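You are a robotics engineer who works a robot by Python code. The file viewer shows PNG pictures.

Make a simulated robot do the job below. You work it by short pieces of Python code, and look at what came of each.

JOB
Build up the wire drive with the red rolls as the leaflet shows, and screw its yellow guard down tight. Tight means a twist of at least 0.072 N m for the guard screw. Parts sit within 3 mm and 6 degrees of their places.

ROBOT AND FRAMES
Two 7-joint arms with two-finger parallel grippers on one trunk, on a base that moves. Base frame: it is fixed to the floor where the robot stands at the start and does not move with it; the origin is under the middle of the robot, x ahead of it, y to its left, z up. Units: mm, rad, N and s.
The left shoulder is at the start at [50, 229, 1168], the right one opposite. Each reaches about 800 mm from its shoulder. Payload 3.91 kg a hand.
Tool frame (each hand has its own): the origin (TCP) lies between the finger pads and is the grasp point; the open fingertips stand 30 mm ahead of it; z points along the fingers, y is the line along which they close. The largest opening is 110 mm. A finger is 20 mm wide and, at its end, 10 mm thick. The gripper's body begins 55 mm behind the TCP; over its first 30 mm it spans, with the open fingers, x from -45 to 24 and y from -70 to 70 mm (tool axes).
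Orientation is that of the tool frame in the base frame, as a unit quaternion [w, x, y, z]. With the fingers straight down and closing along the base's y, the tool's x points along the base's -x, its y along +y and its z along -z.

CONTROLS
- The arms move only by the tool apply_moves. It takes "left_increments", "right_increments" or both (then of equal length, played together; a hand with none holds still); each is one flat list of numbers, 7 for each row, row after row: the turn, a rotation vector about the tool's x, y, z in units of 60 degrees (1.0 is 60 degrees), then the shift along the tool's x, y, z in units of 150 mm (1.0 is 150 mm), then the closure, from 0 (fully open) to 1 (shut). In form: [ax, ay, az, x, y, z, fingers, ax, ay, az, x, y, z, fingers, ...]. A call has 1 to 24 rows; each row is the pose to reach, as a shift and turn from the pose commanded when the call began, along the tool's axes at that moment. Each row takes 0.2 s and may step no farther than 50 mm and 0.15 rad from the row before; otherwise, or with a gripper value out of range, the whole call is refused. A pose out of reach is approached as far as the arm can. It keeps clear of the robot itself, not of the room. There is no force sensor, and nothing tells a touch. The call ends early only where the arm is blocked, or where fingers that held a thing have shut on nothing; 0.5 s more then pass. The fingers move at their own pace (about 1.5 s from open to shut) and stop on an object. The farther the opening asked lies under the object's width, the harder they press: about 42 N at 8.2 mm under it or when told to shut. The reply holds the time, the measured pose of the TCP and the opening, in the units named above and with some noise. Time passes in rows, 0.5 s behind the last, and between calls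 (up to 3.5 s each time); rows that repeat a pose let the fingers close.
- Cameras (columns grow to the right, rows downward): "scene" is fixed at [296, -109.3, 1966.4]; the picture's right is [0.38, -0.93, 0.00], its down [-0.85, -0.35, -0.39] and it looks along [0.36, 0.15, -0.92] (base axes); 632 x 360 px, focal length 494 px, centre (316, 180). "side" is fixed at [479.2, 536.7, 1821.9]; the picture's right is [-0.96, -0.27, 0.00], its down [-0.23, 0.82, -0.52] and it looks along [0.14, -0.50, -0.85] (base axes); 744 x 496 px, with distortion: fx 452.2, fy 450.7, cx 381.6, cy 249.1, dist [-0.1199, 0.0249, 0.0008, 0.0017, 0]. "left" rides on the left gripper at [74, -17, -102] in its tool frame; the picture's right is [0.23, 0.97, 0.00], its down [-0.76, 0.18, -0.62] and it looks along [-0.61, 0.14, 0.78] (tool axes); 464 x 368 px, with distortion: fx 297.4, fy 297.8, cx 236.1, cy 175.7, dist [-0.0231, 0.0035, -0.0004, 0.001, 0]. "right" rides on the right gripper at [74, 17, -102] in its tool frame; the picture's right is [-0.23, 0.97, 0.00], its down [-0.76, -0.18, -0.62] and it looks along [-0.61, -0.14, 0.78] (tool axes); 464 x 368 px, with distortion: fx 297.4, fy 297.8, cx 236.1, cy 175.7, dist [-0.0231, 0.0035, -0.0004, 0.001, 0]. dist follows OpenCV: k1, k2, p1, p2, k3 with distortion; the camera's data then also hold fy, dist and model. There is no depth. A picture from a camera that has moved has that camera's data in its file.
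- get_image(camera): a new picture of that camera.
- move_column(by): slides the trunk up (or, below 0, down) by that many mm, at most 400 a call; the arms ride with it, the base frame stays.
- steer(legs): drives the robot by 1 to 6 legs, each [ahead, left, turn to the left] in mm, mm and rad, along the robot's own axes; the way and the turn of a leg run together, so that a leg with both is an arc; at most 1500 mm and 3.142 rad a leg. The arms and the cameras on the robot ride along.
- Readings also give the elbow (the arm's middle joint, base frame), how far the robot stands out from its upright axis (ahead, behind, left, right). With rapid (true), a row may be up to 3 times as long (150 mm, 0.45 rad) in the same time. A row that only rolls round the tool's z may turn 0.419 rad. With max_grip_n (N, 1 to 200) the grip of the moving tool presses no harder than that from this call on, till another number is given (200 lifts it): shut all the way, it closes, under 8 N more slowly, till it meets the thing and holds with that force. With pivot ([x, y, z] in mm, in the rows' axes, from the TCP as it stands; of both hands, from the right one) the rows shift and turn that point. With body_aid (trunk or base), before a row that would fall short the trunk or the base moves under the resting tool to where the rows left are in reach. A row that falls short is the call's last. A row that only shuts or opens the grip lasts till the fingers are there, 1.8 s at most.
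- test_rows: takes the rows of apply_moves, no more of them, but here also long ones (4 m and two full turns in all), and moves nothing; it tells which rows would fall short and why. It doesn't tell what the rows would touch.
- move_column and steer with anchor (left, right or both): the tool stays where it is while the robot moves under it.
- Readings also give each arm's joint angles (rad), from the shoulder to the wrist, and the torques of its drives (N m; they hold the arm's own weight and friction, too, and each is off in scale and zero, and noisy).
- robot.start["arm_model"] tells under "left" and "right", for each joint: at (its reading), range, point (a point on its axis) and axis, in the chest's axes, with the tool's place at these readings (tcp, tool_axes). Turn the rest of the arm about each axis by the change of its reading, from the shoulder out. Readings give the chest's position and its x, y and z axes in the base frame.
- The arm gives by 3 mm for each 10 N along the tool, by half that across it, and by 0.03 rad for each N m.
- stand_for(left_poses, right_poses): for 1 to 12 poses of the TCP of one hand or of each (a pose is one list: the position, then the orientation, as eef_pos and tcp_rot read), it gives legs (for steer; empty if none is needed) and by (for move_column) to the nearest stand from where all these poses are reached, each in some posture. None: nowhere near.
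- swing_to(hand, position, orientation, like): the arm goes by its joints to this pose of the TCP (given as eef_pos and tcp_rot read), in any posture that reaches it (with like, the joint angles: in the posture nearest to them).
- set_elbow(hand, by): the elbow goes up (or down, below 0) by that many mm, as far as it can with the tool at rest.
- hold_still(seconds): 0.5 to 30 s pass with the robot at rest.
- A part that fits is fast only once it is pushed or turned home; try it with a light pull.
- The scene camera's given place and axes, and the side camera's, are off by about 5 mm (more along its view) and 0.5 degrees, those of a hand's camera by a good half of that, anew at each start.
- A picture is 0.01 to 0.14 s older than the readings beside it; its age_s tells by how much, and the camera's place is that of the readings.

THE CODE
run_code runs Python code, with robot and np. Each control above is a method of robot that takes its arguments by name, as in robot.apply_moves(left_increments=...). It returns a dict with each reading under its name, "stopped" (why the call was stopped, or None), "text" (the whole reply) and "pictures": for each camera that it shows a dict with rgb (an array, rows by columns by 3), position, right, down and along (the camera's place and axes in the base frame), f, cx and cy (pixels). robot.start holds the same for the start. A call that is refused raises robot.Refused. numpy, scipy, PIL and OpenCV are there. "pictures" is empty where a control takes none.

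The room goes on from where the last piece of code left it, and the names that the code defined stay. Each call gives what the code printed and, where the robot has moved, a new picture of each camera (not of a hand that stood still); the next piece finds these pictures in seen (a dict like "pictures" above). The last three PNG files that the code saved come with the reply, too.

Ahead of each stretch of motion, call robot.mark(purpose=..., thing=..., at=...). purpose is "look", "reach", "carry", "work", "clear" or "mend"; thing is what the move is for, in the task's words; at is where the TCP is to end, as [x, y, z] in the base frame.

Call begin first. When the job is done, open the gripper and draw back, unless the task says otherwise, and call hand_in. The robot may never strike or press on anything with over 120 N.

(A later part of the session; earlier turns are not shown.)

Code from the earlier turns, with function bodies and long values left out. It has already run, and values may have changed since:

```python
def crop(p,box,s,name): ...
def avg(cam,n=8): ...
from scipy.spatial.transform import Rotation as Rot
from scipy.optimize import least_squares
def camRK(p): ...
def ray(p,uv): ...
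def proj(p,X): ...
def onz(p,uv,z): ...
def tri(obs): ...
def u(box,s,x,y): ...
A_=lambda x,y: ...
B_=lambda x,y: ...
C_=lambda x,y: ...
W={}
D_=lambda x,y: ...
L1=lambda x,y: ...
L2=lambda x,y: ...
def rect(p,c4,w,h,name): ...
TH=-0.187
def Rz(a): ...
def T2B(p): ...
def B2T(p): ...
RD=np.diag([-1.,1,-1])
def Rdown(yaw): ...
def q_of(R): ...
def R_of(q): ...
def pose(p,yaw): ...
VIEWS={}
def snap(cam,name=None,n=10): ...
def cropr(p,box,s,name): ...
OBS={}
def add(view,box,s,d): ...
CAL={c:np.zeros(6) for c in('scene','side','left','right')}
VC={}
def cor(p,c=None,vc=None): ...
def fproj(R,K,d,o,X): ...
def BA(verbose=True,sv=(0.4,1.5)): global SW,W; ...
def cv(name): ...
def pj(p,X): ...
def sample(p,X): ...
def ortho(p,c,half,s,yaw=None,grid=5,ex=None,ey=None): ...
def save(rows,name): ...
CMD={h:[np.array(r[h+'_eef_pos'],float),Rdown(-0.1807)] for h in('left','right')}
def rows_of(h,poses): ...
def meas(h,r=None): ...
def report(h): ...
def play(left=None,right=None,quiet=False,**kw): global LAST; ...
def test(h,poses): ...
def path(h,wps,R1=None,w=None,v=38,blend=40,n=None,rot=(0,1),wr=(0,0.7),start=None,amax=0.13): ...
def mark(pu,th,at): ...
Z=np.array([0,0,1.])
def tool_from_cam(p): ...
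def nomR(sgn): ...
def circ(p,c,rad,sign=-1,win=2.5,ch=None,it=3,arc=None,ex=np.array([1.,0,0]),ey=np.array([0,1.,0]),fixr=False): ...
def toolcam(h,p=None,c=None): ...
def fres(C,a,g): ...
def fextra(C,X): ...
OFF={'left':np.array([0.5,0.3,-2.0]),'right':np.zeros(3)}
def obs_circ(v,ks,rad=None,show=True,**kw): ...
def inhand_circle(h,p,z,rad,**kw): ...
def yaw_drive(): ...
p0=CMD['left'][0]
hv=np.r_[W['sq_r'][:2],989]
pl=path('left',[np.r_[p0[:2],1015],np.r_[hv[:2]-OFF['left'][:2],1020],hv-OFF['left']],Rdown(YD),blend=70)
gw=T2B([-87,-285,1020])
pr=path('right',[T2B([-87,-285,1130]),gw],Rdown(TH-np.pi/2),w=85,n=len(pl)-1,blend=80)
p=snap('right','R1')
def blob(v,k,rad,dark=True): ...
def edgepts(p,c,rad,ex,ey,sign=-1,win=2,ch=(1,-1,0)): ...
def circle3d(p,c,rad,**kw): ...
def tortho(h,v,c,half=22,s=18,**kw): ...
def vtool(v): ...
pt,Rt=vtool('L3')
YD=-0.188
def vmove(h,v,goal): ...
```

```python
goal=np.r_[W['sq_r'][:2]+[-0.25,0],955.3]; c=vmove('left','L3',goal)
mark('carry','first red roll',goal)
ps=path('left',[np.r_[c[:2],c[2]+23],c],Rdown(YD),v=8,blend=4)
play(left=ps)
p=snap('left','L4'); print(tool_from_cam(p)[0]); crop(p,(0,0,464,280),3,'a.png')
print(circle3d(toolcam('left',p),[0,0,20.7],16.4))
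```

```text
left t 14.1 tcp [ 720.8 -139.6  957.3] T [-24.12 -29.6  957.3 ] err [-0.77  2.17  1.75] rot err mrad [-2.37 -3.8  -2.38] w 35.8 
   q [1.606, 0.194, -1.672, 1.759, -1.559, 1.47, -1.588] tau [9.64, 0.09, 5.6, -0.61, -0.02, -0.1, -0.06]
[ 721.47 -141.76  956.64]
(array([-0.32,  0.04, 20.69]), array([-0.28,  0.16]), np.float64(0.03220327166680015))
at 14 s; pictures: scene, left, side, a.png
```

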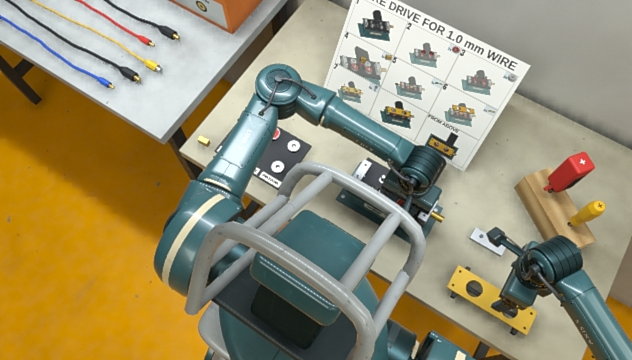

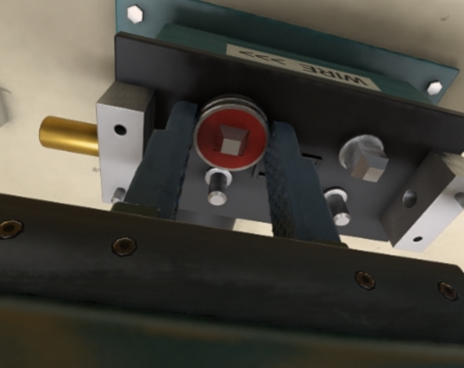

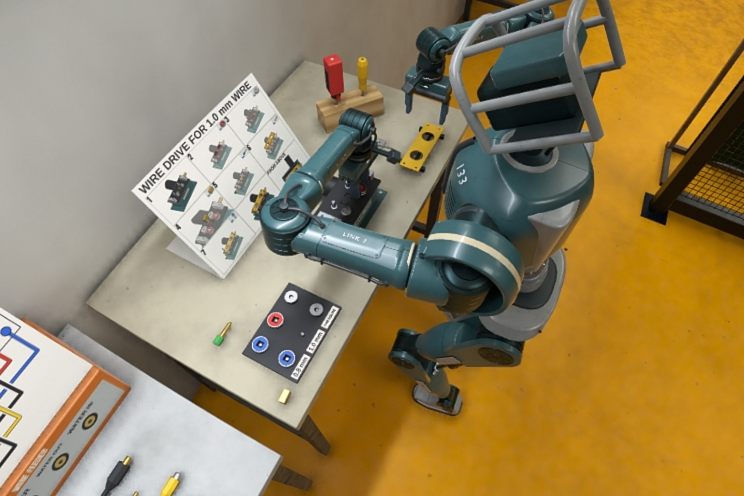

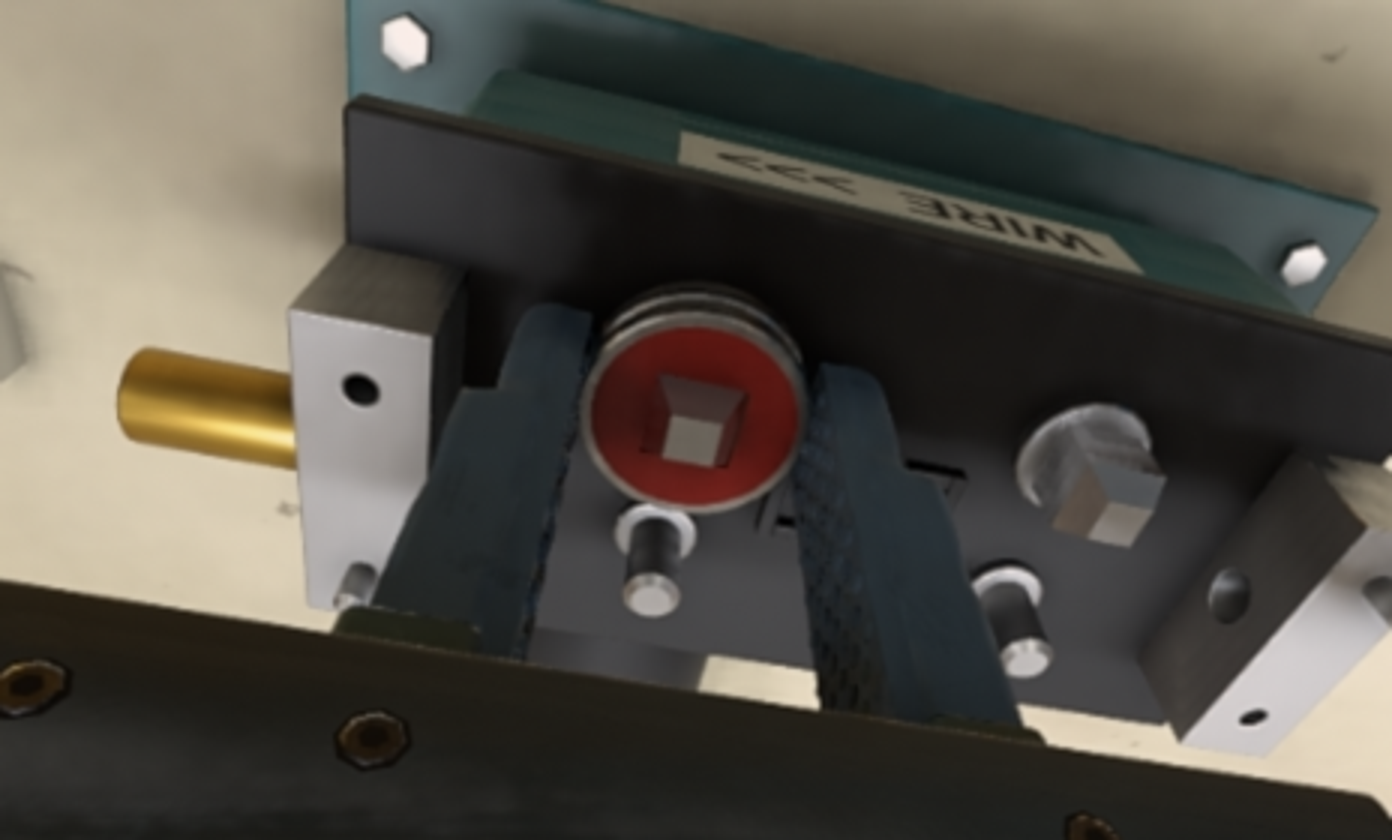

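```python
add('L4',(0,0),3,dict(bolt_nr=(406,41),bolt_nl=(1304,263),hole_nr=(360,390),hole_fl=(1253,717),sq_l=(1118,525),pin_l=(1026,660),pin_r=(652,599),sq_r=(692,441),top_nr=(346,107),base_nl=(1379,211)))
BA(False,sv=(0.6,2))
for k in('hole_nr','hole_fl'): blob('L4',k,2.5)
BA(sv=(0.6,2))
for k in ['sq_l','sq_r','pin_l','pin_r','hole_nr','hole_fl','top_nl','top_nr','red_f']: print(k,W[k],B2T(W[k]),SW[k])
pt,Rt=vtool('L4'); print(pt,Rot.from_matrix(Rt@RD.T).as_rotvec()*1000, Rt.T@(W['sq_r']-pt), 'roll top',pt[2]-20.69)
for z in(922,924):
    c,r_,e,n=circ(cv('L4'),np.r_[W['sq_l'][:2],z],11.5,arc=np.arange(170,330,3.)); print(z,c-W['sq_l'],r_,e,n)
p=toolcam('left',VIEWS['L4']); c=np.array([-0.3,0,20.69]); d=np.array(p['position'])-c; d[2]=0; d/=np.linalg.norm(d)
EX,EY=Rz(YD)[:,0],Rz(YD)[:,1]; DC=(W['hole_nr']+W['hole_fl'])/2
save([[ortho(p,c+18*d,20,15,ex=-Z,ey=np.cross(d,Z),grid=2),ortho(cv('L4'),DC+77*EY-15*Z,20,15,ex=Z,ey=-EX,grid=5)]],'a.png')
```

```text
L4 hole_nr [0.02 0.13 0.  ] 2.62 0.01 90
L4 hole_fl [0.04 0.11 0.  ] 2.4 0.1 90
scene [ 1.66  0.17 -3.07 -2.48  4.34 -3.93] [2.62 2.86 1.62 2.95 2.8  2.35]
side [ 0.56 -1.32  3.56  3.97 -5.55  0.62] [2.64 2.96 2.07 3.06 2.89 2.54]
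left [ 2.29  0.1   1.68 -0.75 -0.4  -1.34] [0.38 0.39 0.51 2.24 2.04 1.55]
right [ 1.39  0.7   3.    4.75 -0.83  0.05] [0.5  0.47 0.54 2.6  2.5  1.87]
L0 rms 0.17 [ 0.3  -0.27 -0.22 -2.02 -0.92 -1.44] []
L1 rms 0.08 [-0.1   0.4  -0.17  1.11  0.71  0.18] []
L2 rms 0.06 [-0.13 -0.33  0.03 -0.58 -0.12 -0.11] []
L3 rms 0.18 [ 0.31  0.31  0.42  0.62 -0.26  0.4 ] []
L4 rms 0.12 [-0.1  -0.57 -0.35 -0.19  0.32  0.43] []
R0 rms 0.10 [ 0.07 -0.03  0.27  0.54  0.39 -0.26] []
R1 rms 0.07 [ 0.31  0.24 -0.14  0.84 -0.96 -0.31] []
SC rms 0.17 [ 0.04  0.   -0.02 -0.2   0.35 -0.32] []
SD rms 0.20 [ 0.01 -0.03  0.02  0.32 -0.45  0.05] [('top_fl', array([-0.2, -1. ]))]
sq_l [734.06 -71.58 942.15] [-23.74  39.7  942.15] [0.53 0.43 0.81]
sq_r [ 720.52 -142.28  942.19] [-23.89 -32.29 942.19] [0.7  0.39 1.13]
pin_l [767.15 -78.34 941.71] [ 10.04  39.21 941.71] [0.61 0.43 0.82]
pin_r [ 754.42 -148.59  941.61] [ 10.59 -32.18 941.61] [0.77 0.41 1.  ]
hole_nr [ 712.22 -190.46  944.41] [-23.09 -81.17 944.41] [0.59 0.47 1.01]
hole_fl [779.06 -30.57 944.54] [ 12.85  88.36 944.54] [0.59 0.47 0.79]
top_nl [714.68  -9.17 920.22] [-54.38  97.42 920.22] [0.52 0.49 0.87]
top_nr [ 679.91 -193.74  919.58] [-54.23 -90.39 919.58] [0.5  0.49 1.19]
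red_f [810.89 222.98 870.5 ] [ -3.   343.41 870.5 ] [1.   0.62 1.42]
[ 720.79 -141.93  956.55] [  -1.85   -3.28 -189.91] [ 0.25 -0.38 14.36] roll top 935.8597304411611
922 [  1.06   0.97 -20.15] 11.855050091926493 0.05527833805483695 54
924 [ -0.27  -0.09 -18.15] 11.679416241372671 0.07501237030661301 54
at 14 s; pictures: a.png
```

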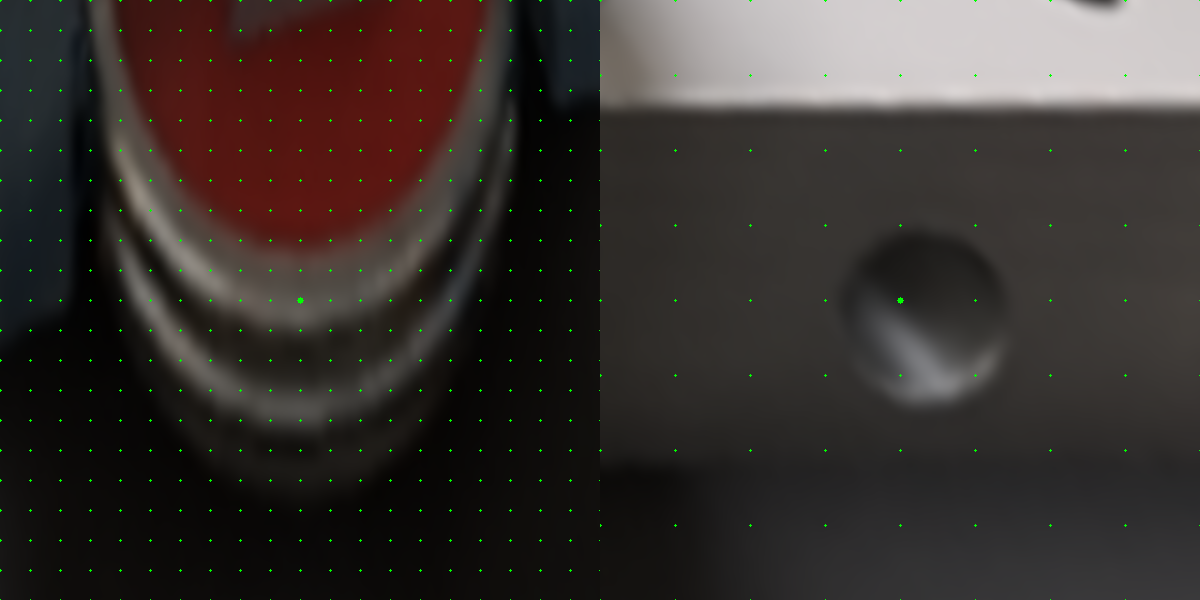

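```python
def release(h,w,thing,up):
    p0,R0=CMD[h]; mark('clear',thing,p0+Z*up)
    return [(p0,R0,w)]
p0,R0=CMD['left']
g=np.r_[W['red_f'][:2],890.3]; Rg=Rdown(TH+np.radians(2)); c=g-[0.5,0.8,-0.5]
mark('clear','first red roll',p0)
play(left=[(p0,R0,48)],quiet=True)
mark('reach','second red roll',g)
ps=path('left',[np.r_[p0[:2],1015],np.r_[c[:2],1005],c+Z*25],Rg,w=54,blend=75,rot=(0.1,0.8),wr=(0.2,0.6),v=42)
ps=ps[:-1]+[(c+Z*z,Rg,54) for z in(22,12,5,1,0)]+[(c,Rg,0)]
print(len(ps)); print(np.array([B2T(x[0]) for x in ps[:7]]))
play(left=ps)
p=snap('left','L5'); print(tool_from_cam(p)[0]); print(circle3d(toolcam('left',p),circ(toolcam('left',p),[0,0,20],16.4,ch=[1,-1,0],win=4)[0],16.4))
save([[tortho('left','L5',[0,0,20])]],'a.png')
```

```text
21
[[ -22.96  -31.59  963.64]
 [ -22.96  -31.59  979.83]
 [ -22.53  -23.29 1001.38]
 [ -20.94    7.   1011.57]
 [ -18.82   47.34 1012.89]
 [ -16.7    87.74 1011.81]
 [ -14.59  128.13 1010.73]]
left t 19.9 tcp [808.8 222.4 890.5] T [ -4.95 342.45 890.5 ] err [-1.59  0.22 -0.3 ] rot err mrad [ 1.99 -0.15 -2.06] w 35.8 
   q [1.468, 1.244, -1.737, 1.925, -1.696, 1.335, -2.419] tau [7.17, 0.48, 5.84, 0.03, 0.08, -0.06, -0.03]
[809.26 222.5  890.79]
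(array([-0.86, -0.03, 20.17]), array([-0.11, -0.17]), np.float64(0.02822194674996581))
at 20 s; pictures: scene, left, side, a.png
```

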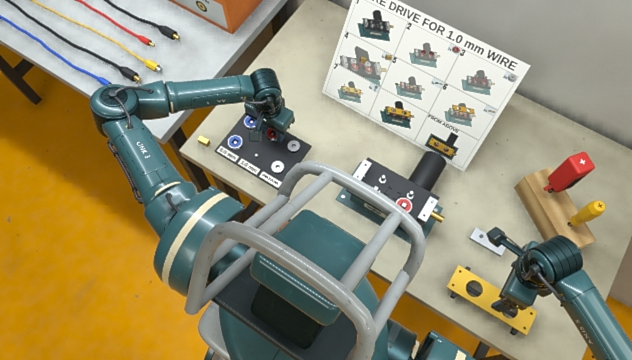

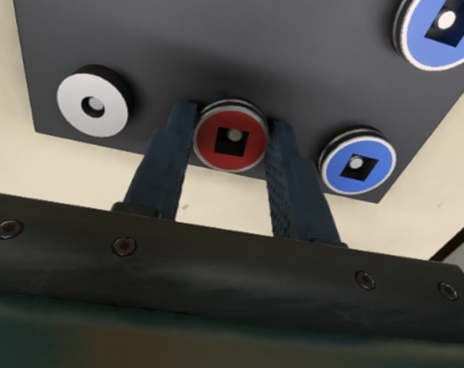

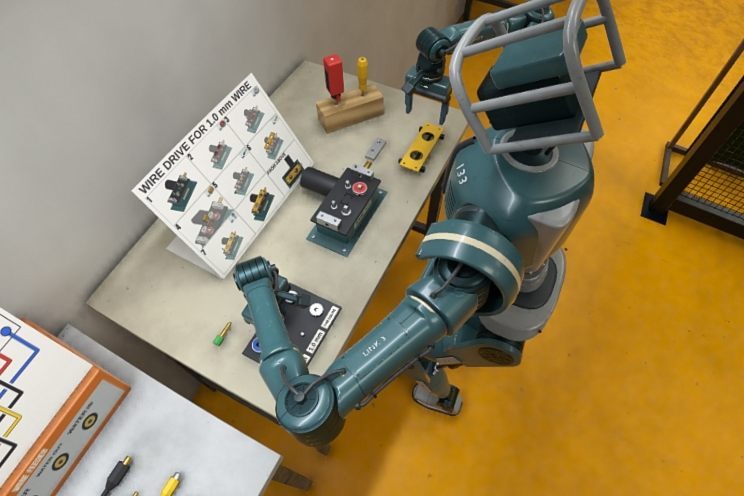

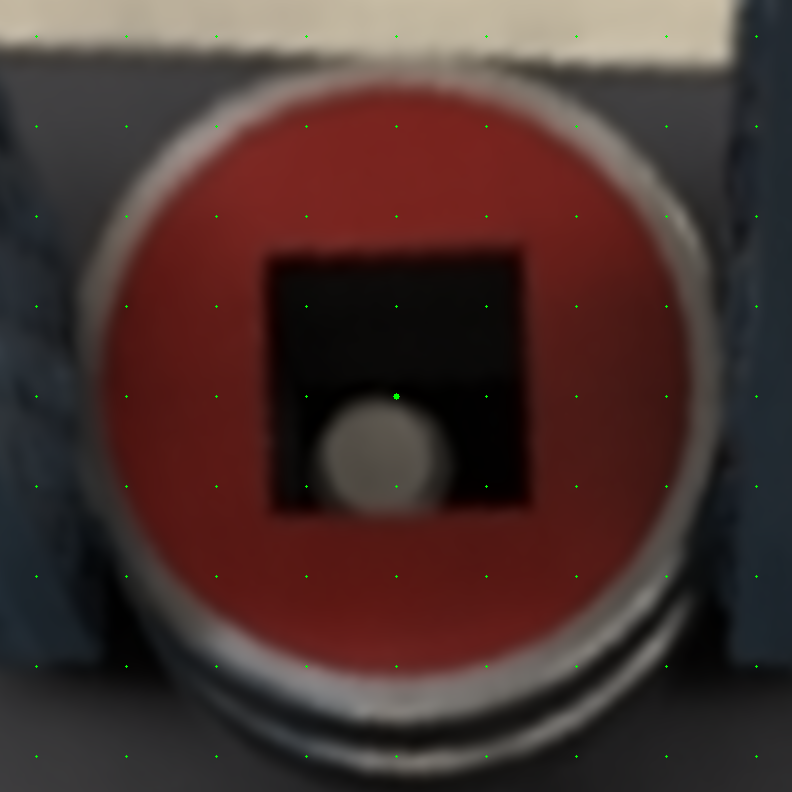

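```python
obs_circ('L5',['wh_f','blue_f'])
def carry(h,goal,R1,off,zc=1015,v=42):
    p0=CMD[h][0]; c=np.array(goal)-off
    return path(h,[np.r_[p0[:2],zc],np.r_[c[:2],zc+5],c],R1,blend=70,rot=(0.1,0.9),v=v)
def locate(v,spec,show=False):
    # register a new view on known round features
    VC[v]=np.zeros(6)
    for it in range(2):
        for k,rad,sg in spec:
            c,r_,e,n=circ(cv(v),W[k],rad,sign=sg,win=min(2.2,rad*0.85)); OBS[(v,k)]=tuple(pj(cv(v),c)[0])
            if it: print('  ',k,c-W[k],round(r_,2),round(e,2),n)
        ks=[k for vv,k in OBS if vv==v]
        s=least_squares(lambda x:np.r_[((pj(cor(VIEWS[v],vc=x),[W[k] for k in ks])-[OBS[(v,k)] for k in ks])/0.3).ravel(),x/np.array([.6,.6,.6,2,2,2])],np.zeros(6),loss='soft_l1',f_scale=2)
        VC[v]=s.x
    pt,Rt=vtool(v); print('view',v,'corr',s.x,'tool',pt,'tool-cmd',pt-CMD[VIEWS[v]['cam']][0],'rot',Rot.from_matrix(Rt@RD.T).as_rotvec()*1000); return pt,Rt
R1=Rdown(YD-np.radians(1.9)); ih=np.array([-0.86,0,20.17])
hv=np.r_[W['sq_l'][:2],962]-R1@ih
mark('carry','second red roll',hv)
play(left=carry('left',hv,R1,np.array([-1.3,0,0])))
p=snap('left','L6'); crop(p,(0,0,464,280),3,'a.png')
pt,Rt=locate('L6',[('hole_nr',2.5,1),('hole_fl',2.5,1)])
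x=circle3d(toolcam('left',p),ih,16.4); print(x, pt+Rt@x[0]-W['sq_l'])
```

```text
L5 wh_f [796.28 160.51 870.84] [-0.9   1.11  0.  ] 15.07 0.05 90
L5 blue_f [820.99 288.44 870.03] [-0.77  1.38  0.  ] 18.47 0.1 90
left t 23.3 tcp [733.4 -69.3 982.4] T [-24.81  41.82 982.4 ] err [-1.12  2.09  0.23] rot err mrad [ 3.98 -0.44  6.7 ] w 35.8 
   q [1.653, 0.428, -1.644, 1.93, -1.515, 1.511, -1.679] tau [10.08, 0.77, 6.18, -0.32, 0.01, -0.04, -0.04]
numpy/_core/fromnumeric.py:3860: RuntimeWarning: Mean of empty slice.
  return _methods._mean(a, axis=axis, dtype=dtype,
numpy/_core/_methods.py:144: RuntimeWarning: invalid value encountered in scalar divide
  ret = ret.dtype.type(ret / rcount)
   hole_nr [0. 0. 0.] 2.5 nan 0
   hole_fl [ 0.15 -0.26  0.  ] 4.04 0.08 42
view L6 corr [ 1.91  0.1  -2.34 -0.75 -2.18  4.55] tool [733.73 -68.45 984.39] tool-cmd [-0.79  2.94  2.22] rot [   3.05    1.9  -210.67]
(array([-0.81, -0.01, 20.1 ]), array([-0.16, -0.11]), np.float64(0.03210246943139161)) [ 0.43  3.02 22.14]
at 23 s; pictures: scene, left, side, a.png
```

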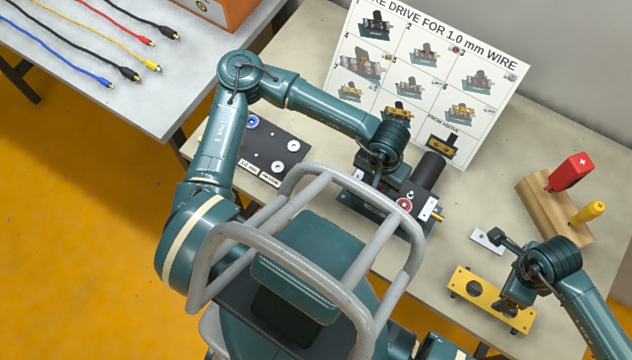

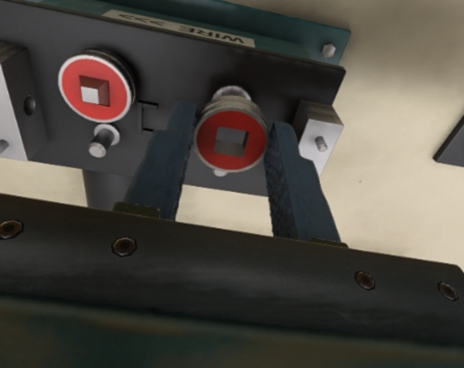

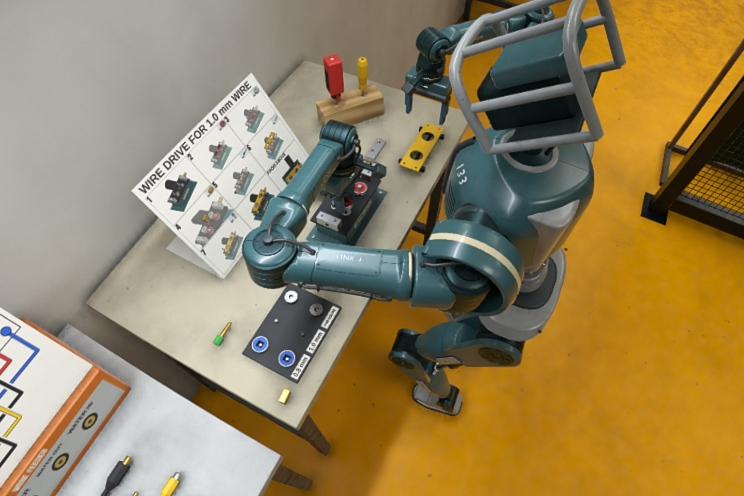

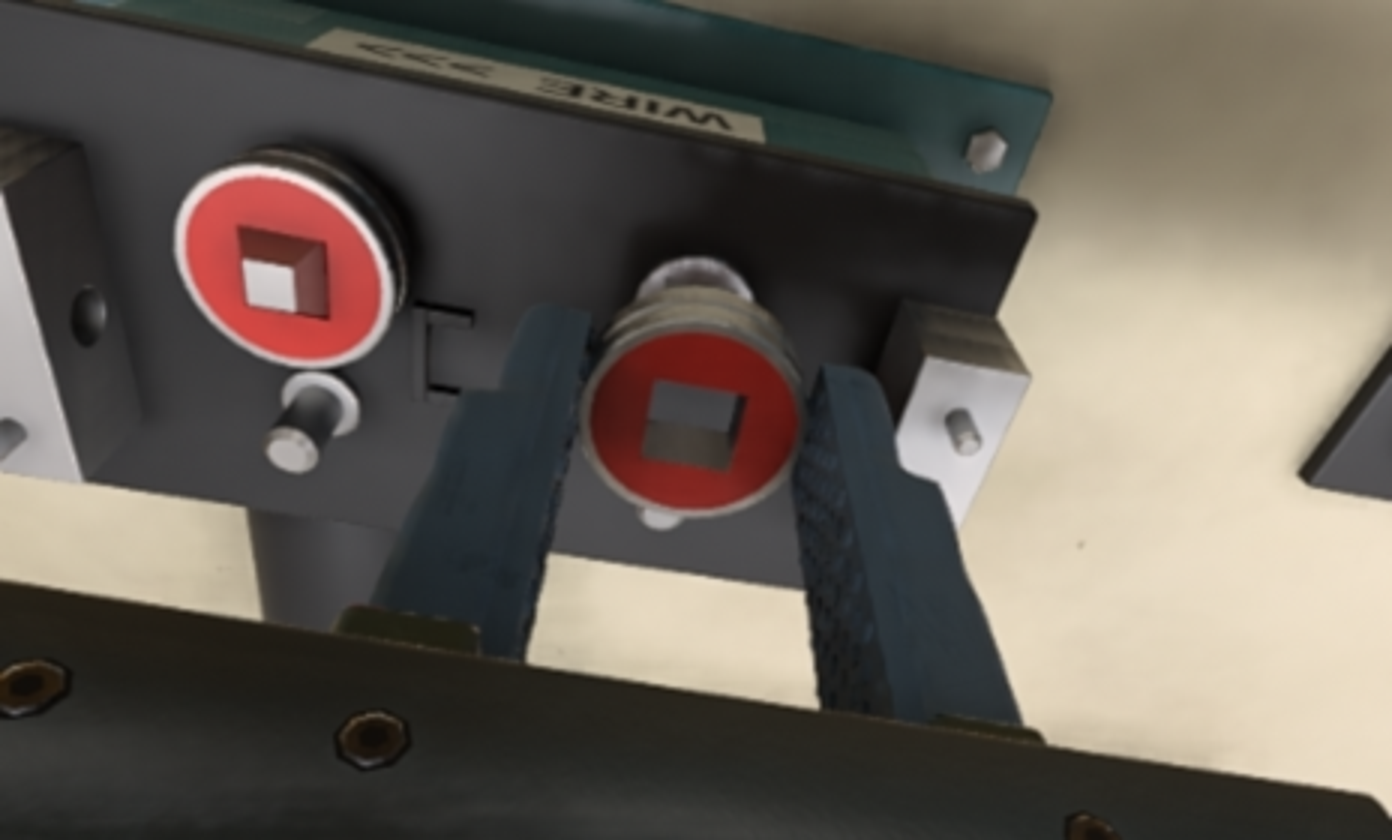

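```python
def drop(v):
    for k in [k for k in OBS if k[0]==v]: del OBS[k]
drop('L6')
add('L6',(0,0),3,dict(sq_r=(270,286),pin_r=(291,452),bolt_nl=(987,152),base_nl=(1054,96),top_nl=(1038,214),brd_fr=(1305,482)))
pt,Rt=locate('L6',[])
print(pt+Rt@x[0]-W['sq_l'],[(k,(pj(cv('L6'),W[k])[0]-OBS[(v,k)])) for v,k in OBS if v=='L6'])
```

```text
view L6 corr [-0.77 -0.89 -0.35 -0.51  0.92  1.24] tool [734.25 -71.49 982.22] tool-cmd [-0.26 -0.1   0.05] rot [   2.72    1.63 -215.19]
[ 0.96 -0.03 19.98] [('sq_r', array([ 0.37, -0.17])), ('pin_r', array([-0.15,  0.48])), ('bolt_nl', array([-0.02, -0.84])), ('base_nl', array([-0.3 , -0.14])), ('top_nl', array([-0.11, -0.1 ])), ('brd_fr', array([0.07, 1.05]))]
at 23 s; pictures: none, as the robot has not moved
```

```python
c=CMD['left'][0]+np.array([-0.9,-0.2,935.8-962.15-0.6]); R1=Rz(-0.005)@CMD['left'][1]
mark('carry','second red roll',c)
play(left=path('left',[c+Z*19,c],R1,v=7,blend=3,rot=(0,0.3)))
p=snap('left','L7'); print(tool_from_cam(p)[0]); crop(p,(0,0,464,280),3,'a.png')
print(circle3d(toolcam('left',p),ih,16.4))
```

```text
left t 24.5 tcp [731.4 -70.3 955.7] T [-26.59  40.46 955.7 ] err [-2.22  1.29  0.48] rot err mrad [ 3.97 -0.45  3.74] w 35.8 
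   q [1.607, 0.424, -1.679, 1.927, -1.573, 1.475, -1.682] tau [9.14, -0.06, 5.24, -0.42, -0.43, -0.32, 0.03]
[733.44 -71.87 956.96]
(array([-0.8 , -0.01, 20.07]), array([-0.17, -0.17]), np.float64(0.02944356210580601))
at 25 s; pictures: scene, left, side, a.png
```

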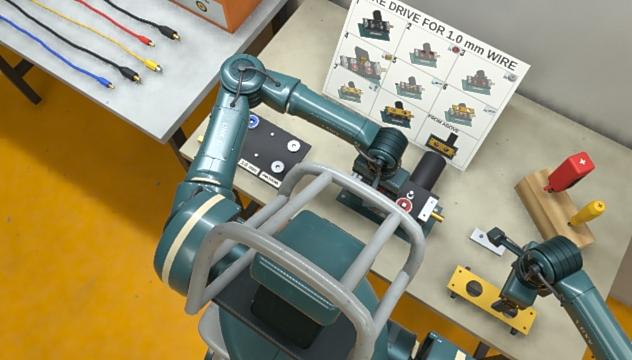

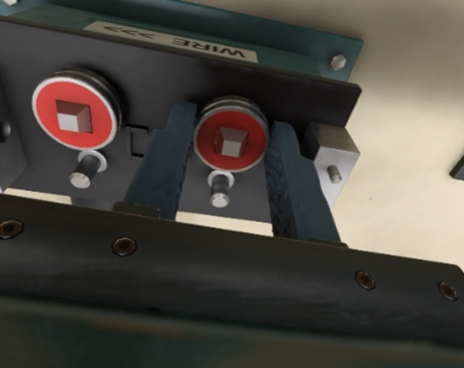

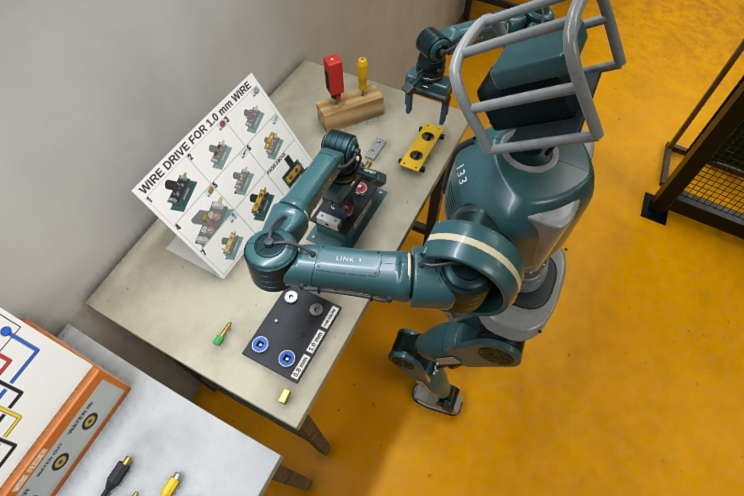

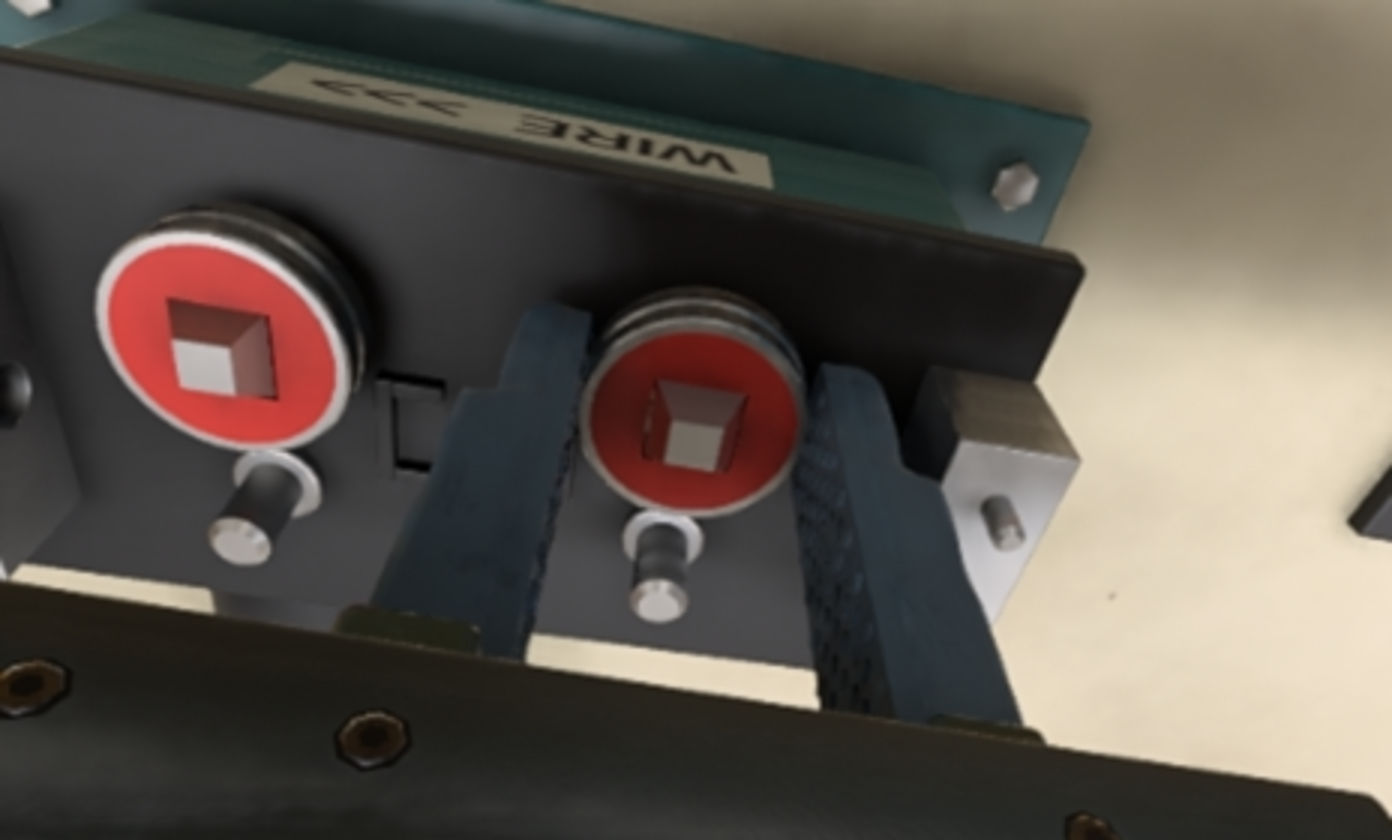

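```python
add('L7',(0,0),3,dict(sq_r=(205,368),sq_l=(694,446),pin_r=(240,545),pin_l=(659,604),bolt_nl=(1016,186),dow_l=(1009,539),blkL_no=(1081,462),blkL_ni=(960,441)))
add('L6',(0,0),3,dict(dow_l=(969,444),blkL_no=(1032,377),blkL_ni=(926,357)))
add('L3',(0,0),3,dict(dow_l=(1304,503),blkL_no=(1357,449),blkL_ni=(1271,430),blkL_fo=(1197,645),blkL_fi=(1124,633),blkR_no=(374,234),blkR_ni=(492,257)))
add('L4',(0,0),3,dict(blkL_fo=(1263,756),blkL_fi=(1178,742),blkR_no=(290,309),blkR_ni=(434,336),blkR_fo=(309,607)))
W['roll_r']=np.r_[W['sq_r'][:2],935.8]; W['roll_l']=np.r_[W['sq_l'][:2],935.8]
for v in('L6','L7','L4'): obs_circ(v,['roll_r'],rad=16.4,ch=[1,-1,0])
obs_circ('L7',['roll_l'],rad=16.4,ch=[1,-1,0])
def fetch(thing_prev,wrel,thing,g,Rg,wopen,off,zc=1015):
    p0,R0=CMD['left']; c=np.array(g)-off
    mark('clear',thing_prev,p0)
    play(left=[(p0,R0,wrel)],quiet=True)
    mark('reach',thing,g)
    ps=path('left',[np.r_[p0[:2],zc],np.r_[c[:2],1005],c+Z*25],Rg,w=wopen,blend=75,rot=(0.1,0.8),wr=(0.2,0.6),v=42)
    ps=ps[:-1]+[(c+Z*z,Rg,wopen) for z in(22,12,5,1,0)]+[(c,Rg,0)]
    play(left=ps)
fetch('second red roll',48,'first pressure roll',np.r_[W['wh_n'][:2],890.3],Rdown(YD),50,np.array([-0.3,0.3,0]))
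p=snap('left','L8'); print(tool_from_cam(p)[0]); tc=toolcam('left',p)
print(circ(tc,[0,0,20],15,win=4),circ(tc,[0,0,20],4.5,win=3,sign=1))
save([[tortho('left','L8',[0,0,20])]],'a.png')
BA(sv=(0.6,2))
for k in ['sq_l','sq_r','pin_l','pin_r','hole_nr','hole_fl','roll_r','dow_l','blkL_no','blkL_ni','blkL_fo','blkL_fi','blkR_no','blkR_ni']: print(k,W[k],Rz(-YD)@(W[k]-(W['hole_nr']+W['hole_fl'])/2),SW[k])
```

```text
L6 roll_r [ 721.23 -142.56  935.8 ] [ 0.71 -0.28  0.  ] 16.43 0.05 90
L7 roll_r [ 721.44 -143.19  935.8 ] [ 0.92 -0.91  0.  ] 16.57 0.03 90
L4 roll_r [ 721.22 -142.    935.8 ] [0.7  0.28 0.  ] 16.47 0.05 90
L7 roll_l [734.89 -72.03 935.8 ] [ 0.84 -0.45  0.  ] 16.56 0.05 90
left t 29.8 tcp [728.  174.3 889.8] T [-75.4  280.17 889.8 ] err [-1.92  1.16 -0.5 ] rot err mrad [-0.38 -3.98  1.79] w 29.0 
   q [1.471, 1.265, -1.798, 2.244, -1.803, 1.339, -2.138] tau [6.02, 0.76, 4.88, 0.65, 0.19, -0.02, -0.04]
[730.66 173.63 889.28]
(array([ 0.21,  0.08, 20.  ]), np.float64(15.16350045134691), np.float64(0.04332635734007706), np.int64(86)) (array([ 0.25,  0.03, 20.  ]), np.float64(5.123384378929045), np.float64(0.04626926962250044), np.int64(90))
scene [ 2.07  0.03 -3.35 -2.46  4.88 -3.18] [2.6  2.85 1.55 2.94 2.78 2.32]
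side [ 0.79 -1.44  3.02  4.17 -5.28  1.49] [2.62 2.94 1.96 3.04 2.88 2.48]
left [ 2.12  0.05  1.74 -0.48 -1.48 -1.26] [0.35 0.37 0.5  2.12 1.84 1.42]
right [ 1.31  0.69  2.93  4.88 -1.51  0.15] [0.5  0.47 0.53 2.58 2.48 1.85]
L0 rms 0.17 [ 0.31 -0.2  -0.33 -2.14 -1.03 -0.86] []
L1 rms 0.11 [ 0.11  0.41 -0.21  1.38 -0.08 -0.27] []
L2 rms 0.05 [ 0.14 -0.33  0.13 -0.51 -0.54 -0.22] []
L3 rms 0.24 [ 0.41  0.37  0.38  1.5  -0.6   0.19] []
L4 rms 0.12 [ 0.07 -0.41 -0.31  0.33  0.05  0.11] []
L5 rms 0.06 [-0.56  0.35  0.34  0.55  1.05  0.33] []
L6 rms 0.20 [-0.54 -0.58 -0.49 -1.07  1.46  0.27] []
L7 rms 0.12 [ 0.3  -0.01  0.26 -0.92 -0.84  0.01] []
R0 rms 0.11 [ 0.12  0.04  0.25  0.82  0.22 -0.17] []
R1 rms 0.07 [ 0.41  0.14 -0.19  0.51 -1.26 -0.37] []
SC rms 0.18 [ 0.05  0.   -0.02 -0.2   0.4  -0.26] []
SD rms 0.21 [ 0.02 -0.03  0.02  0.34 -0.43  0.12] [('top_fl', array([-0.3, -1. ]))]
sq_l [734.1  -71.46 942.38] [-18.8   35.96  -2.15] [0.45 0.33 0.7 ]
sq_r [ 720.5  -142.12  942.67] [-18.96 -36.    -1.86] [0.45 0.35 0.72]
pin_l [767.55 -77.99 941.74] [15.27 35.79 -2.8 ] [0.53 0.34 0.71]
pin_r [ 754.43 -148.35  941.7 ] [ 15.54 -35.79  -2.83] [0.53 0.37 0.74]
hole_nr [ 712.49 -190.29  944.35] [-17.82 -84.83  -0.18] [0.56 0.44 0.97]
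hole_fl [779.22 -30.29 944.71] [17.82 84.83  0.18] [0.55 0.42 0.72]
roll_r [ 720.78 -141.83  937.  ] [-18.74 -35.67  -7.53] [0.48 0.37 0.77]
dow_l [743.81 -23.64 952.76] [-18.21  84.75   8.23] [0.62 0.48 0.88]
blkL_no [735.53 -12.05 944.32] [-28.5   94.58  -0.21] [0.6  0.54 0.95]
blkL_ni [731.66 -31.51 944.61] [-28.66  74.74   0.08] [0.55 0.43 0.89]
blkL_fo [791.33 -22.92 944.52] [28.35 94.34 -0.01] [2.02 1.65 1.82]
blkL_fi [790.92 -39.7  941.64] [31.08 77.77 -2.89] [2.09 1.49 1.92]
blkR_no [ 700.8  -198.1   942.99] [-27.85 -94.68  -1.55] [0.98 0.95 2.09]
blkR_ni [ 703.66 -178.42  944.03] [-28.72 -74.81  -0.5 ] [1.12 0.72 2.3 ]
at 30 s; pictures: scene, left, side, a.png
```

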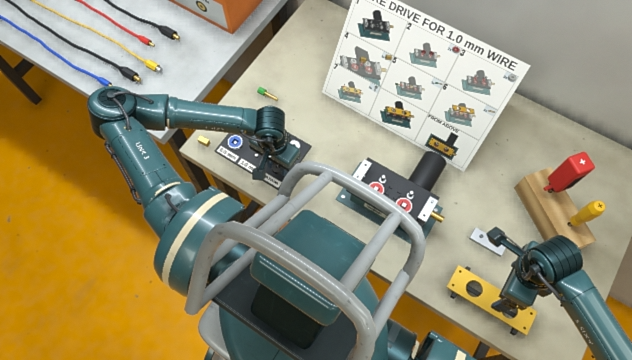

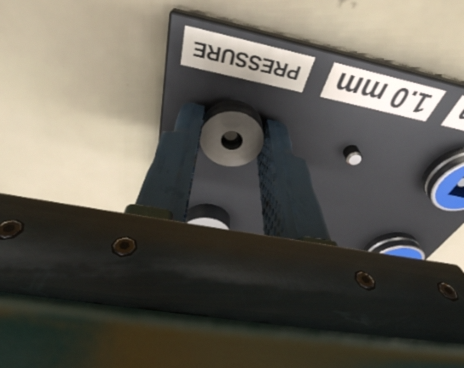

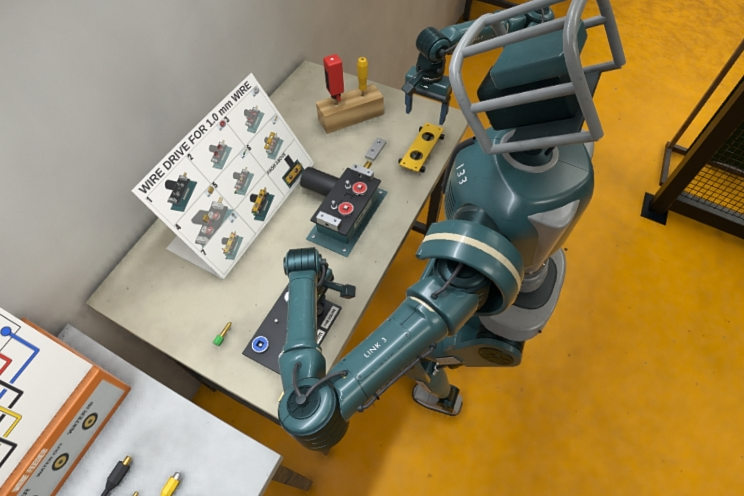

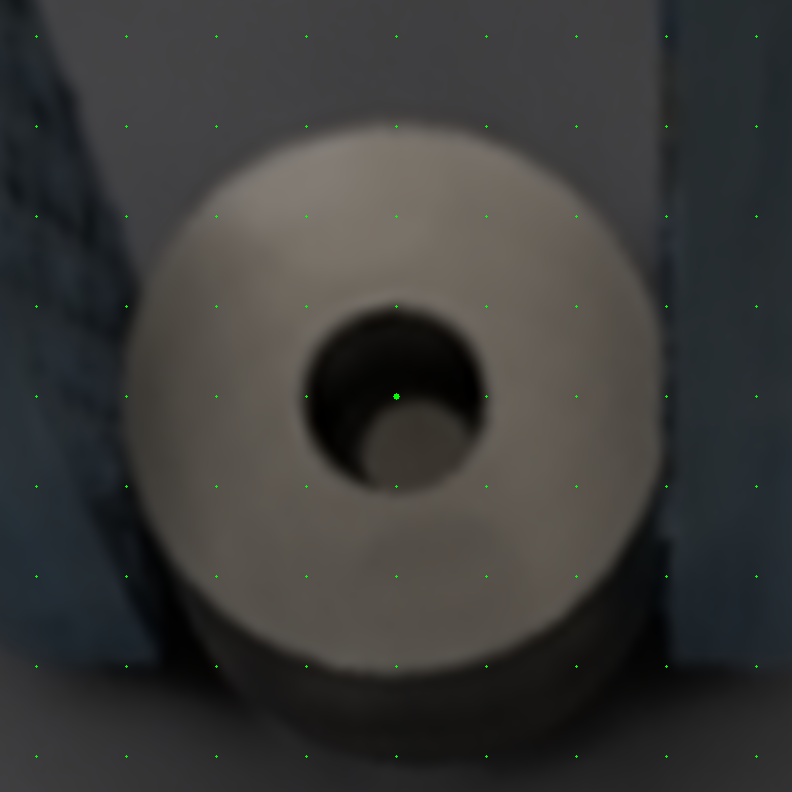

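```python
DC=(W['hole_nr']+W['hole_fl'])/2
def D2B(p): return DC+Rz(YD)@np.array(p,float)
def B2D(p): return Rz(-YD)@(np.array(p,float)-DC)
x=circle3d(tc,[0.2,0,20],15.07,ch=(1,1,1),win=1.2); print(x); ih=x[0]
save([[ortho(cv(v),D2B([15.3,y,z]),10,16,yaw=YD,grid=2.5) for v,y in(('L7',-36),('L4',-36),('L7',36),('L4',36))] for z in(-2.3,-20.5)],'b.png')
R1=Rdown(YD); hv=np.r_[D2B([15.3,-36,0])[:2],959]-R1@ih
mark('carry','first pressure roll',hv)
play(left=carry('left',hv,R1,np.array([-0.9,-0.2,0])))
p=snap('left','L9'); crop(p,(0,0,464,280),3,'a.png')
```

```text
(array([ 0.53,  0.01, 19.49]), array([-0.38, -0.23]), np.float64(0.03974299792046132))
left t 33.3 tcp [ 754.9 -148.   978.2] T [ 10.95 -31.51 978.2 ] err [-0.68  0.43 -0.29] rot err mrad [-2.37 -3.79  1.79] w 29.0 
   q [1.635, 0.182, -1.646, 1.628, -1.513, 1.503, -1.705] tau [10.86, -0.13, 6.17, -0.34, -0.06, -0.1, 0.05]
at 33 s; pictures: scene, left, side, b.png, a.png
```

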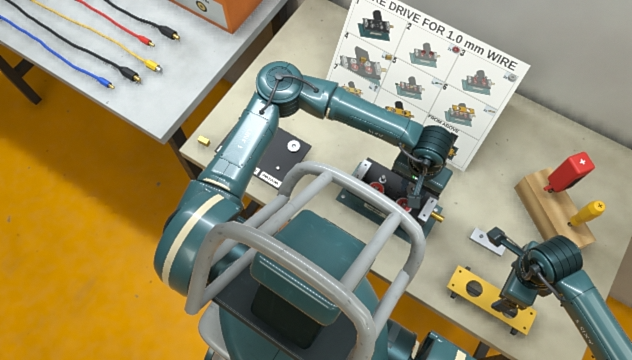

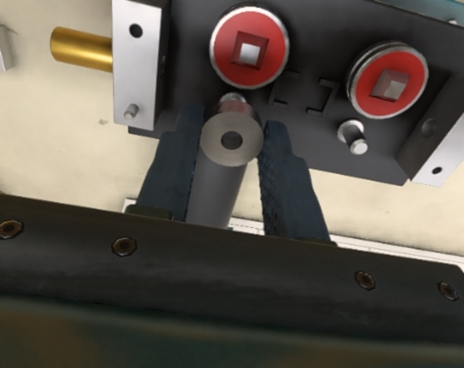

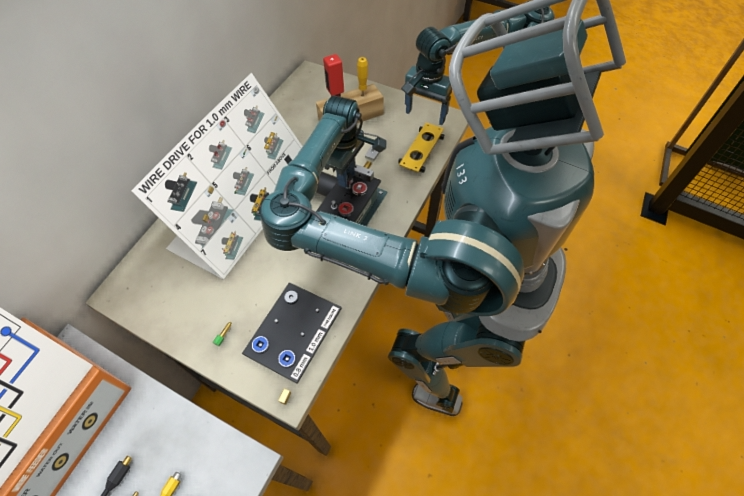

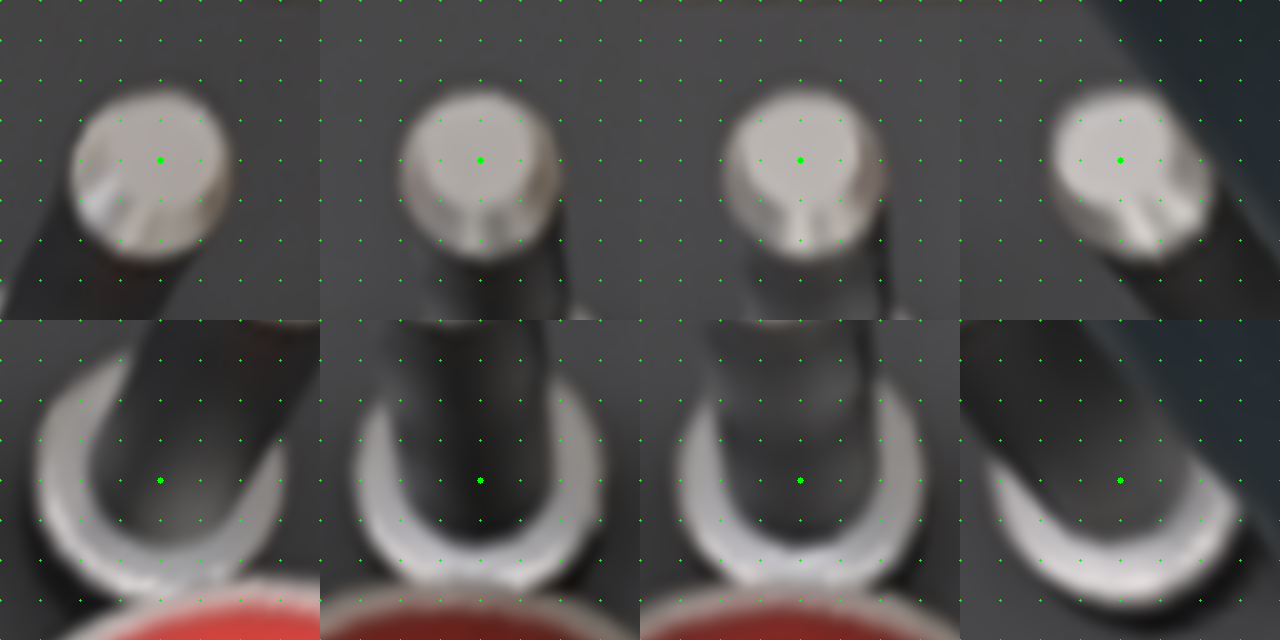

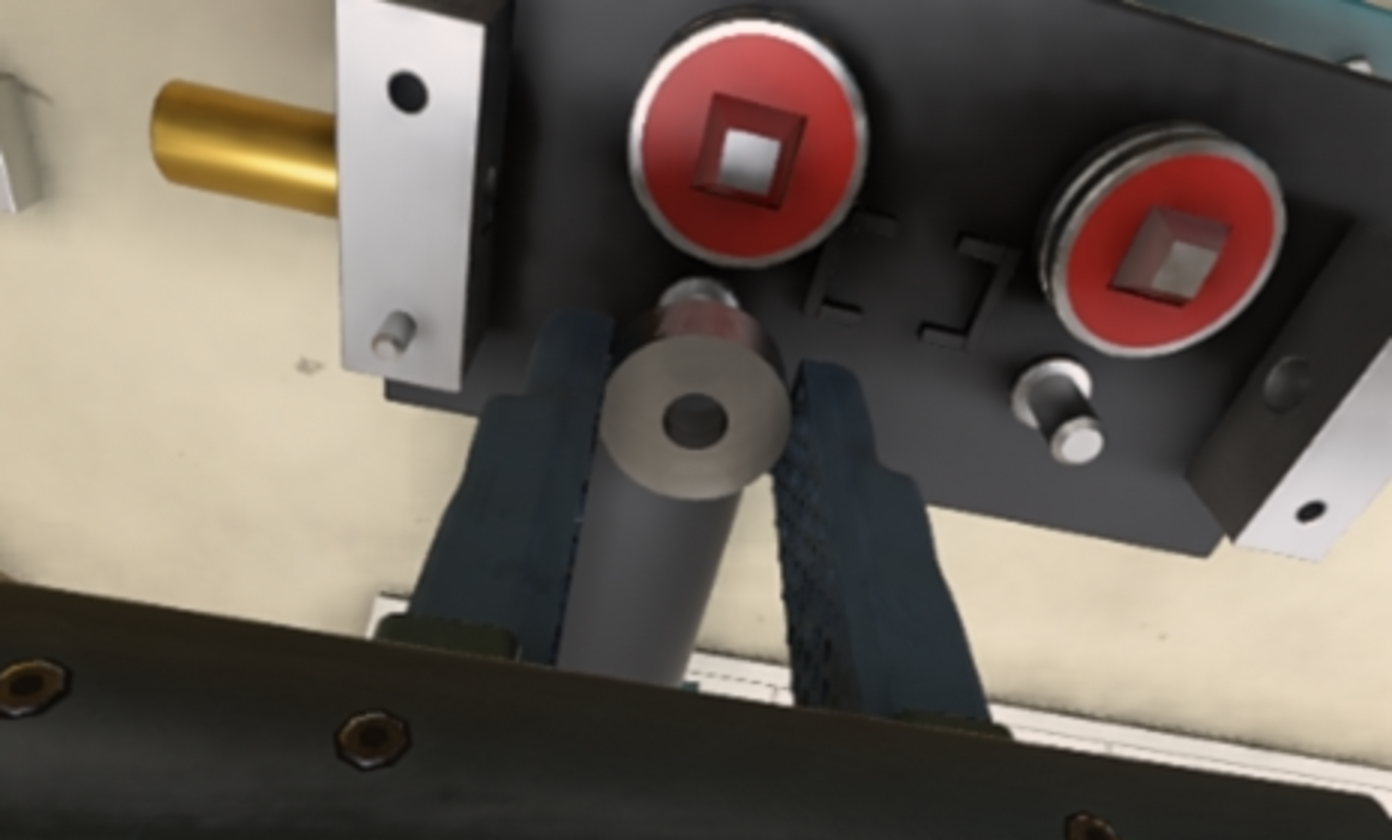

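```python
for v,k,y in(('L7','pin_r',-36),('L4','pin_r',-36),('L7','pin_l',36),('L4','pin_l',36.3)): OBS[(v,k)]=tuple(pj(cv(v),D2B([16.0,y,-2.3]))[0])
add('L9',(0,0),3,dict(sq_r=(749,162),sq_l=(1184,272),pin_l=(1082,445),dow_r=(385,349),blkR_fo=(343,370),blkL_fo=(1318,561),blkL_fi=(1235,546)))
add('L6',(0,0),3,dict(pin_r=(289,455)))
add('L3',(0,0),3,dict(pin_l=(989,555)))
obs_circ('L9',['roll_r','roll_l'],rad=16.4,ch=[1,-1,0])
pt,Rt=locate('L9',[('hole_nr',2.5,1),('hole_fl',2.5,1)]) if False else (None,None)
for k in('hole_nr','hole_fl'): blob('L9',k,2.5)
BA(False,sv=(0.6,2)); DC=(W['hole_nr']+W['hole_fl'])/2
for k in ['sq_l','sq_r','pin_l','pin_r','hole_nr','hole_fl','roll_r','roll_l','dow_l','dow_r']: print(k,W[k],B2D(W[k]),SW[k])
pt,Rt=vtool('L9'); print(pt,pt-CMD['left'][0],CAL['left'])
x=circle3d(toolcam('left',VIEWS['L9']),ih,15.07,ch=(1,1,1),win=1.2); print(x); ih=circ(toolcam('left',VIEWS['L9']),ih,5.1,sign=1)[0]; print(ih)
print(pt+Rt@(ih+[0,0,12])-W['pin_r'])
```

```text
L9 roll_r [ 721.2  -142.66  937.  ] [ 0.42 -0.83  0.  ] 16.31 0.05 90
L9 roll_l [734.82 -72.17 935.8 ] [ 0.77 -0.59  0.  ] 16.42 0.03 90
L9 hole_nr [ 0.47 -0.5   0.  ] 2.74 0.01 90
L9 hole_fl [-0.04 -1.37  0.  ] 2.51 0.05 90
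sq_l [734.25 -71.51 942.17] [-18.8   35.96  -2.11] [0.42 0.32 0.67]
sq_r [ 720.52 -142.16  942.6 ] [-19.09 -36.01  -1.68] [0.42 0.32 0.69]
pin_l [767.44 -78.09 942.7 ] [15.04 35.7  -1.59] [0.49 0.33 0.68]
pin_r [ 754.66 -148.64  942.24] [ 15.67 -35.99  -2.05] [0.51 0.35 0.72]
hole_nr [ 712.64 -190.38  944.13] [-17.81 -84.85  -0.16] [0.47 0.39 0.85]
hole_fl [779.35 -30.32 944.44] [17.81 84.85  0.16] [0.52 0.41 0.7 ]
roll_r [ 720.9  -141.98  936.74] [-18.74 -35.76  -7.54] [0.43 0.33 0.72]
roll_l [734.31 -71.71 936.44] [-18.71  35.77  -7.85] [0.46 0.35 0.75]
dow_l [743.88 -23.72 952.6 ] [-18.27  84.71   8.31] [0.61 0.47 0.86]
Traceback (most recent call last):
  File "code30", line 10, in <module>
    for k in ['sq_l','sq_r','pin_l','pin_r','hole_nr','hole_fl','roll_r','roll_l','dow_l','dow_r']: print(k,W[k],B2D(W[k]),SW[k])
                                                                                                            ~^^^
KeyError: 'dow_r'
at 33 s; pictures: none, as the robot has not moved
```

```python
pt,Rt=vtool('L9'); print(pt,pt-CMD['left'][0],CAL['left'])
x=circle3d(toolcam('left',VIEWS['L9']),ih,15.07,ch=(1,1,1),win=1.2); print(x); ih=circ(toolcam('left',VIEWS['L9']),ih,5.1,sign=1)[0]; print(ih)
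e=pt+Rt@(ih+[0,0,12])-D2B([15.6,-35.9,-2.1]); print('err',e)
assert np.abs(e[:2]).max()<2.5
c=CMD['left'][0]-np.r_[e[:2],0]; c[2]+=936.0+ih[2]-pt[2]-0.5
mark('carry','first pressure roll',c)
z0=CMD['left'][0][2]-c[2]
play(left=[(c+Z*z,CMD['left'][1],0) for z in(z0-2,z0-5,z0-8,z0-12,6,2,0)])
p=snap('left','L10'); print(tool_from_cam(p)[0]); crop(p,(0,0,464,280),3,'a.png')
print(circ(toolcam('left',p),ih,15.07))
```

```text
[ 756.25 -148.69  977.8 ] [ 0.67 -0.26 -0.69] [ 2.08  0.05  1.78 -0.59 -1.75 -1.33]
(array([ 0.43, -0.02, 19.6 ]), array([-0.09, -0.14]), np.float64(0.05556350698763346))
[ 0.5  -0.04 19.49]
err [ 1.21 -0.14  4.12]
left t 34.9 tcp [ 754.4 -147.6  956.9] T [ 10.38 -31.21 956.9 ] err [0.04 0.7  1.21] rot err mrad [-2.55 -5.78  1.79] w 29.0 
   q [1.604, 0.18, -1.672, 1.634, -1.55, 1.471, -1.696] tau [9.59, -0.26, 5.61, 0.77, 1.01, 0.07, 0.02]
[ 754.42 -148.6   957.46]
(array([ 0.49, -0.03, 19.49]), np.float64(15.08723974579865), np.float64(0.04991424781742371), np.int64(90))
at 35 s; pictures: scene, left, side, a.png
```

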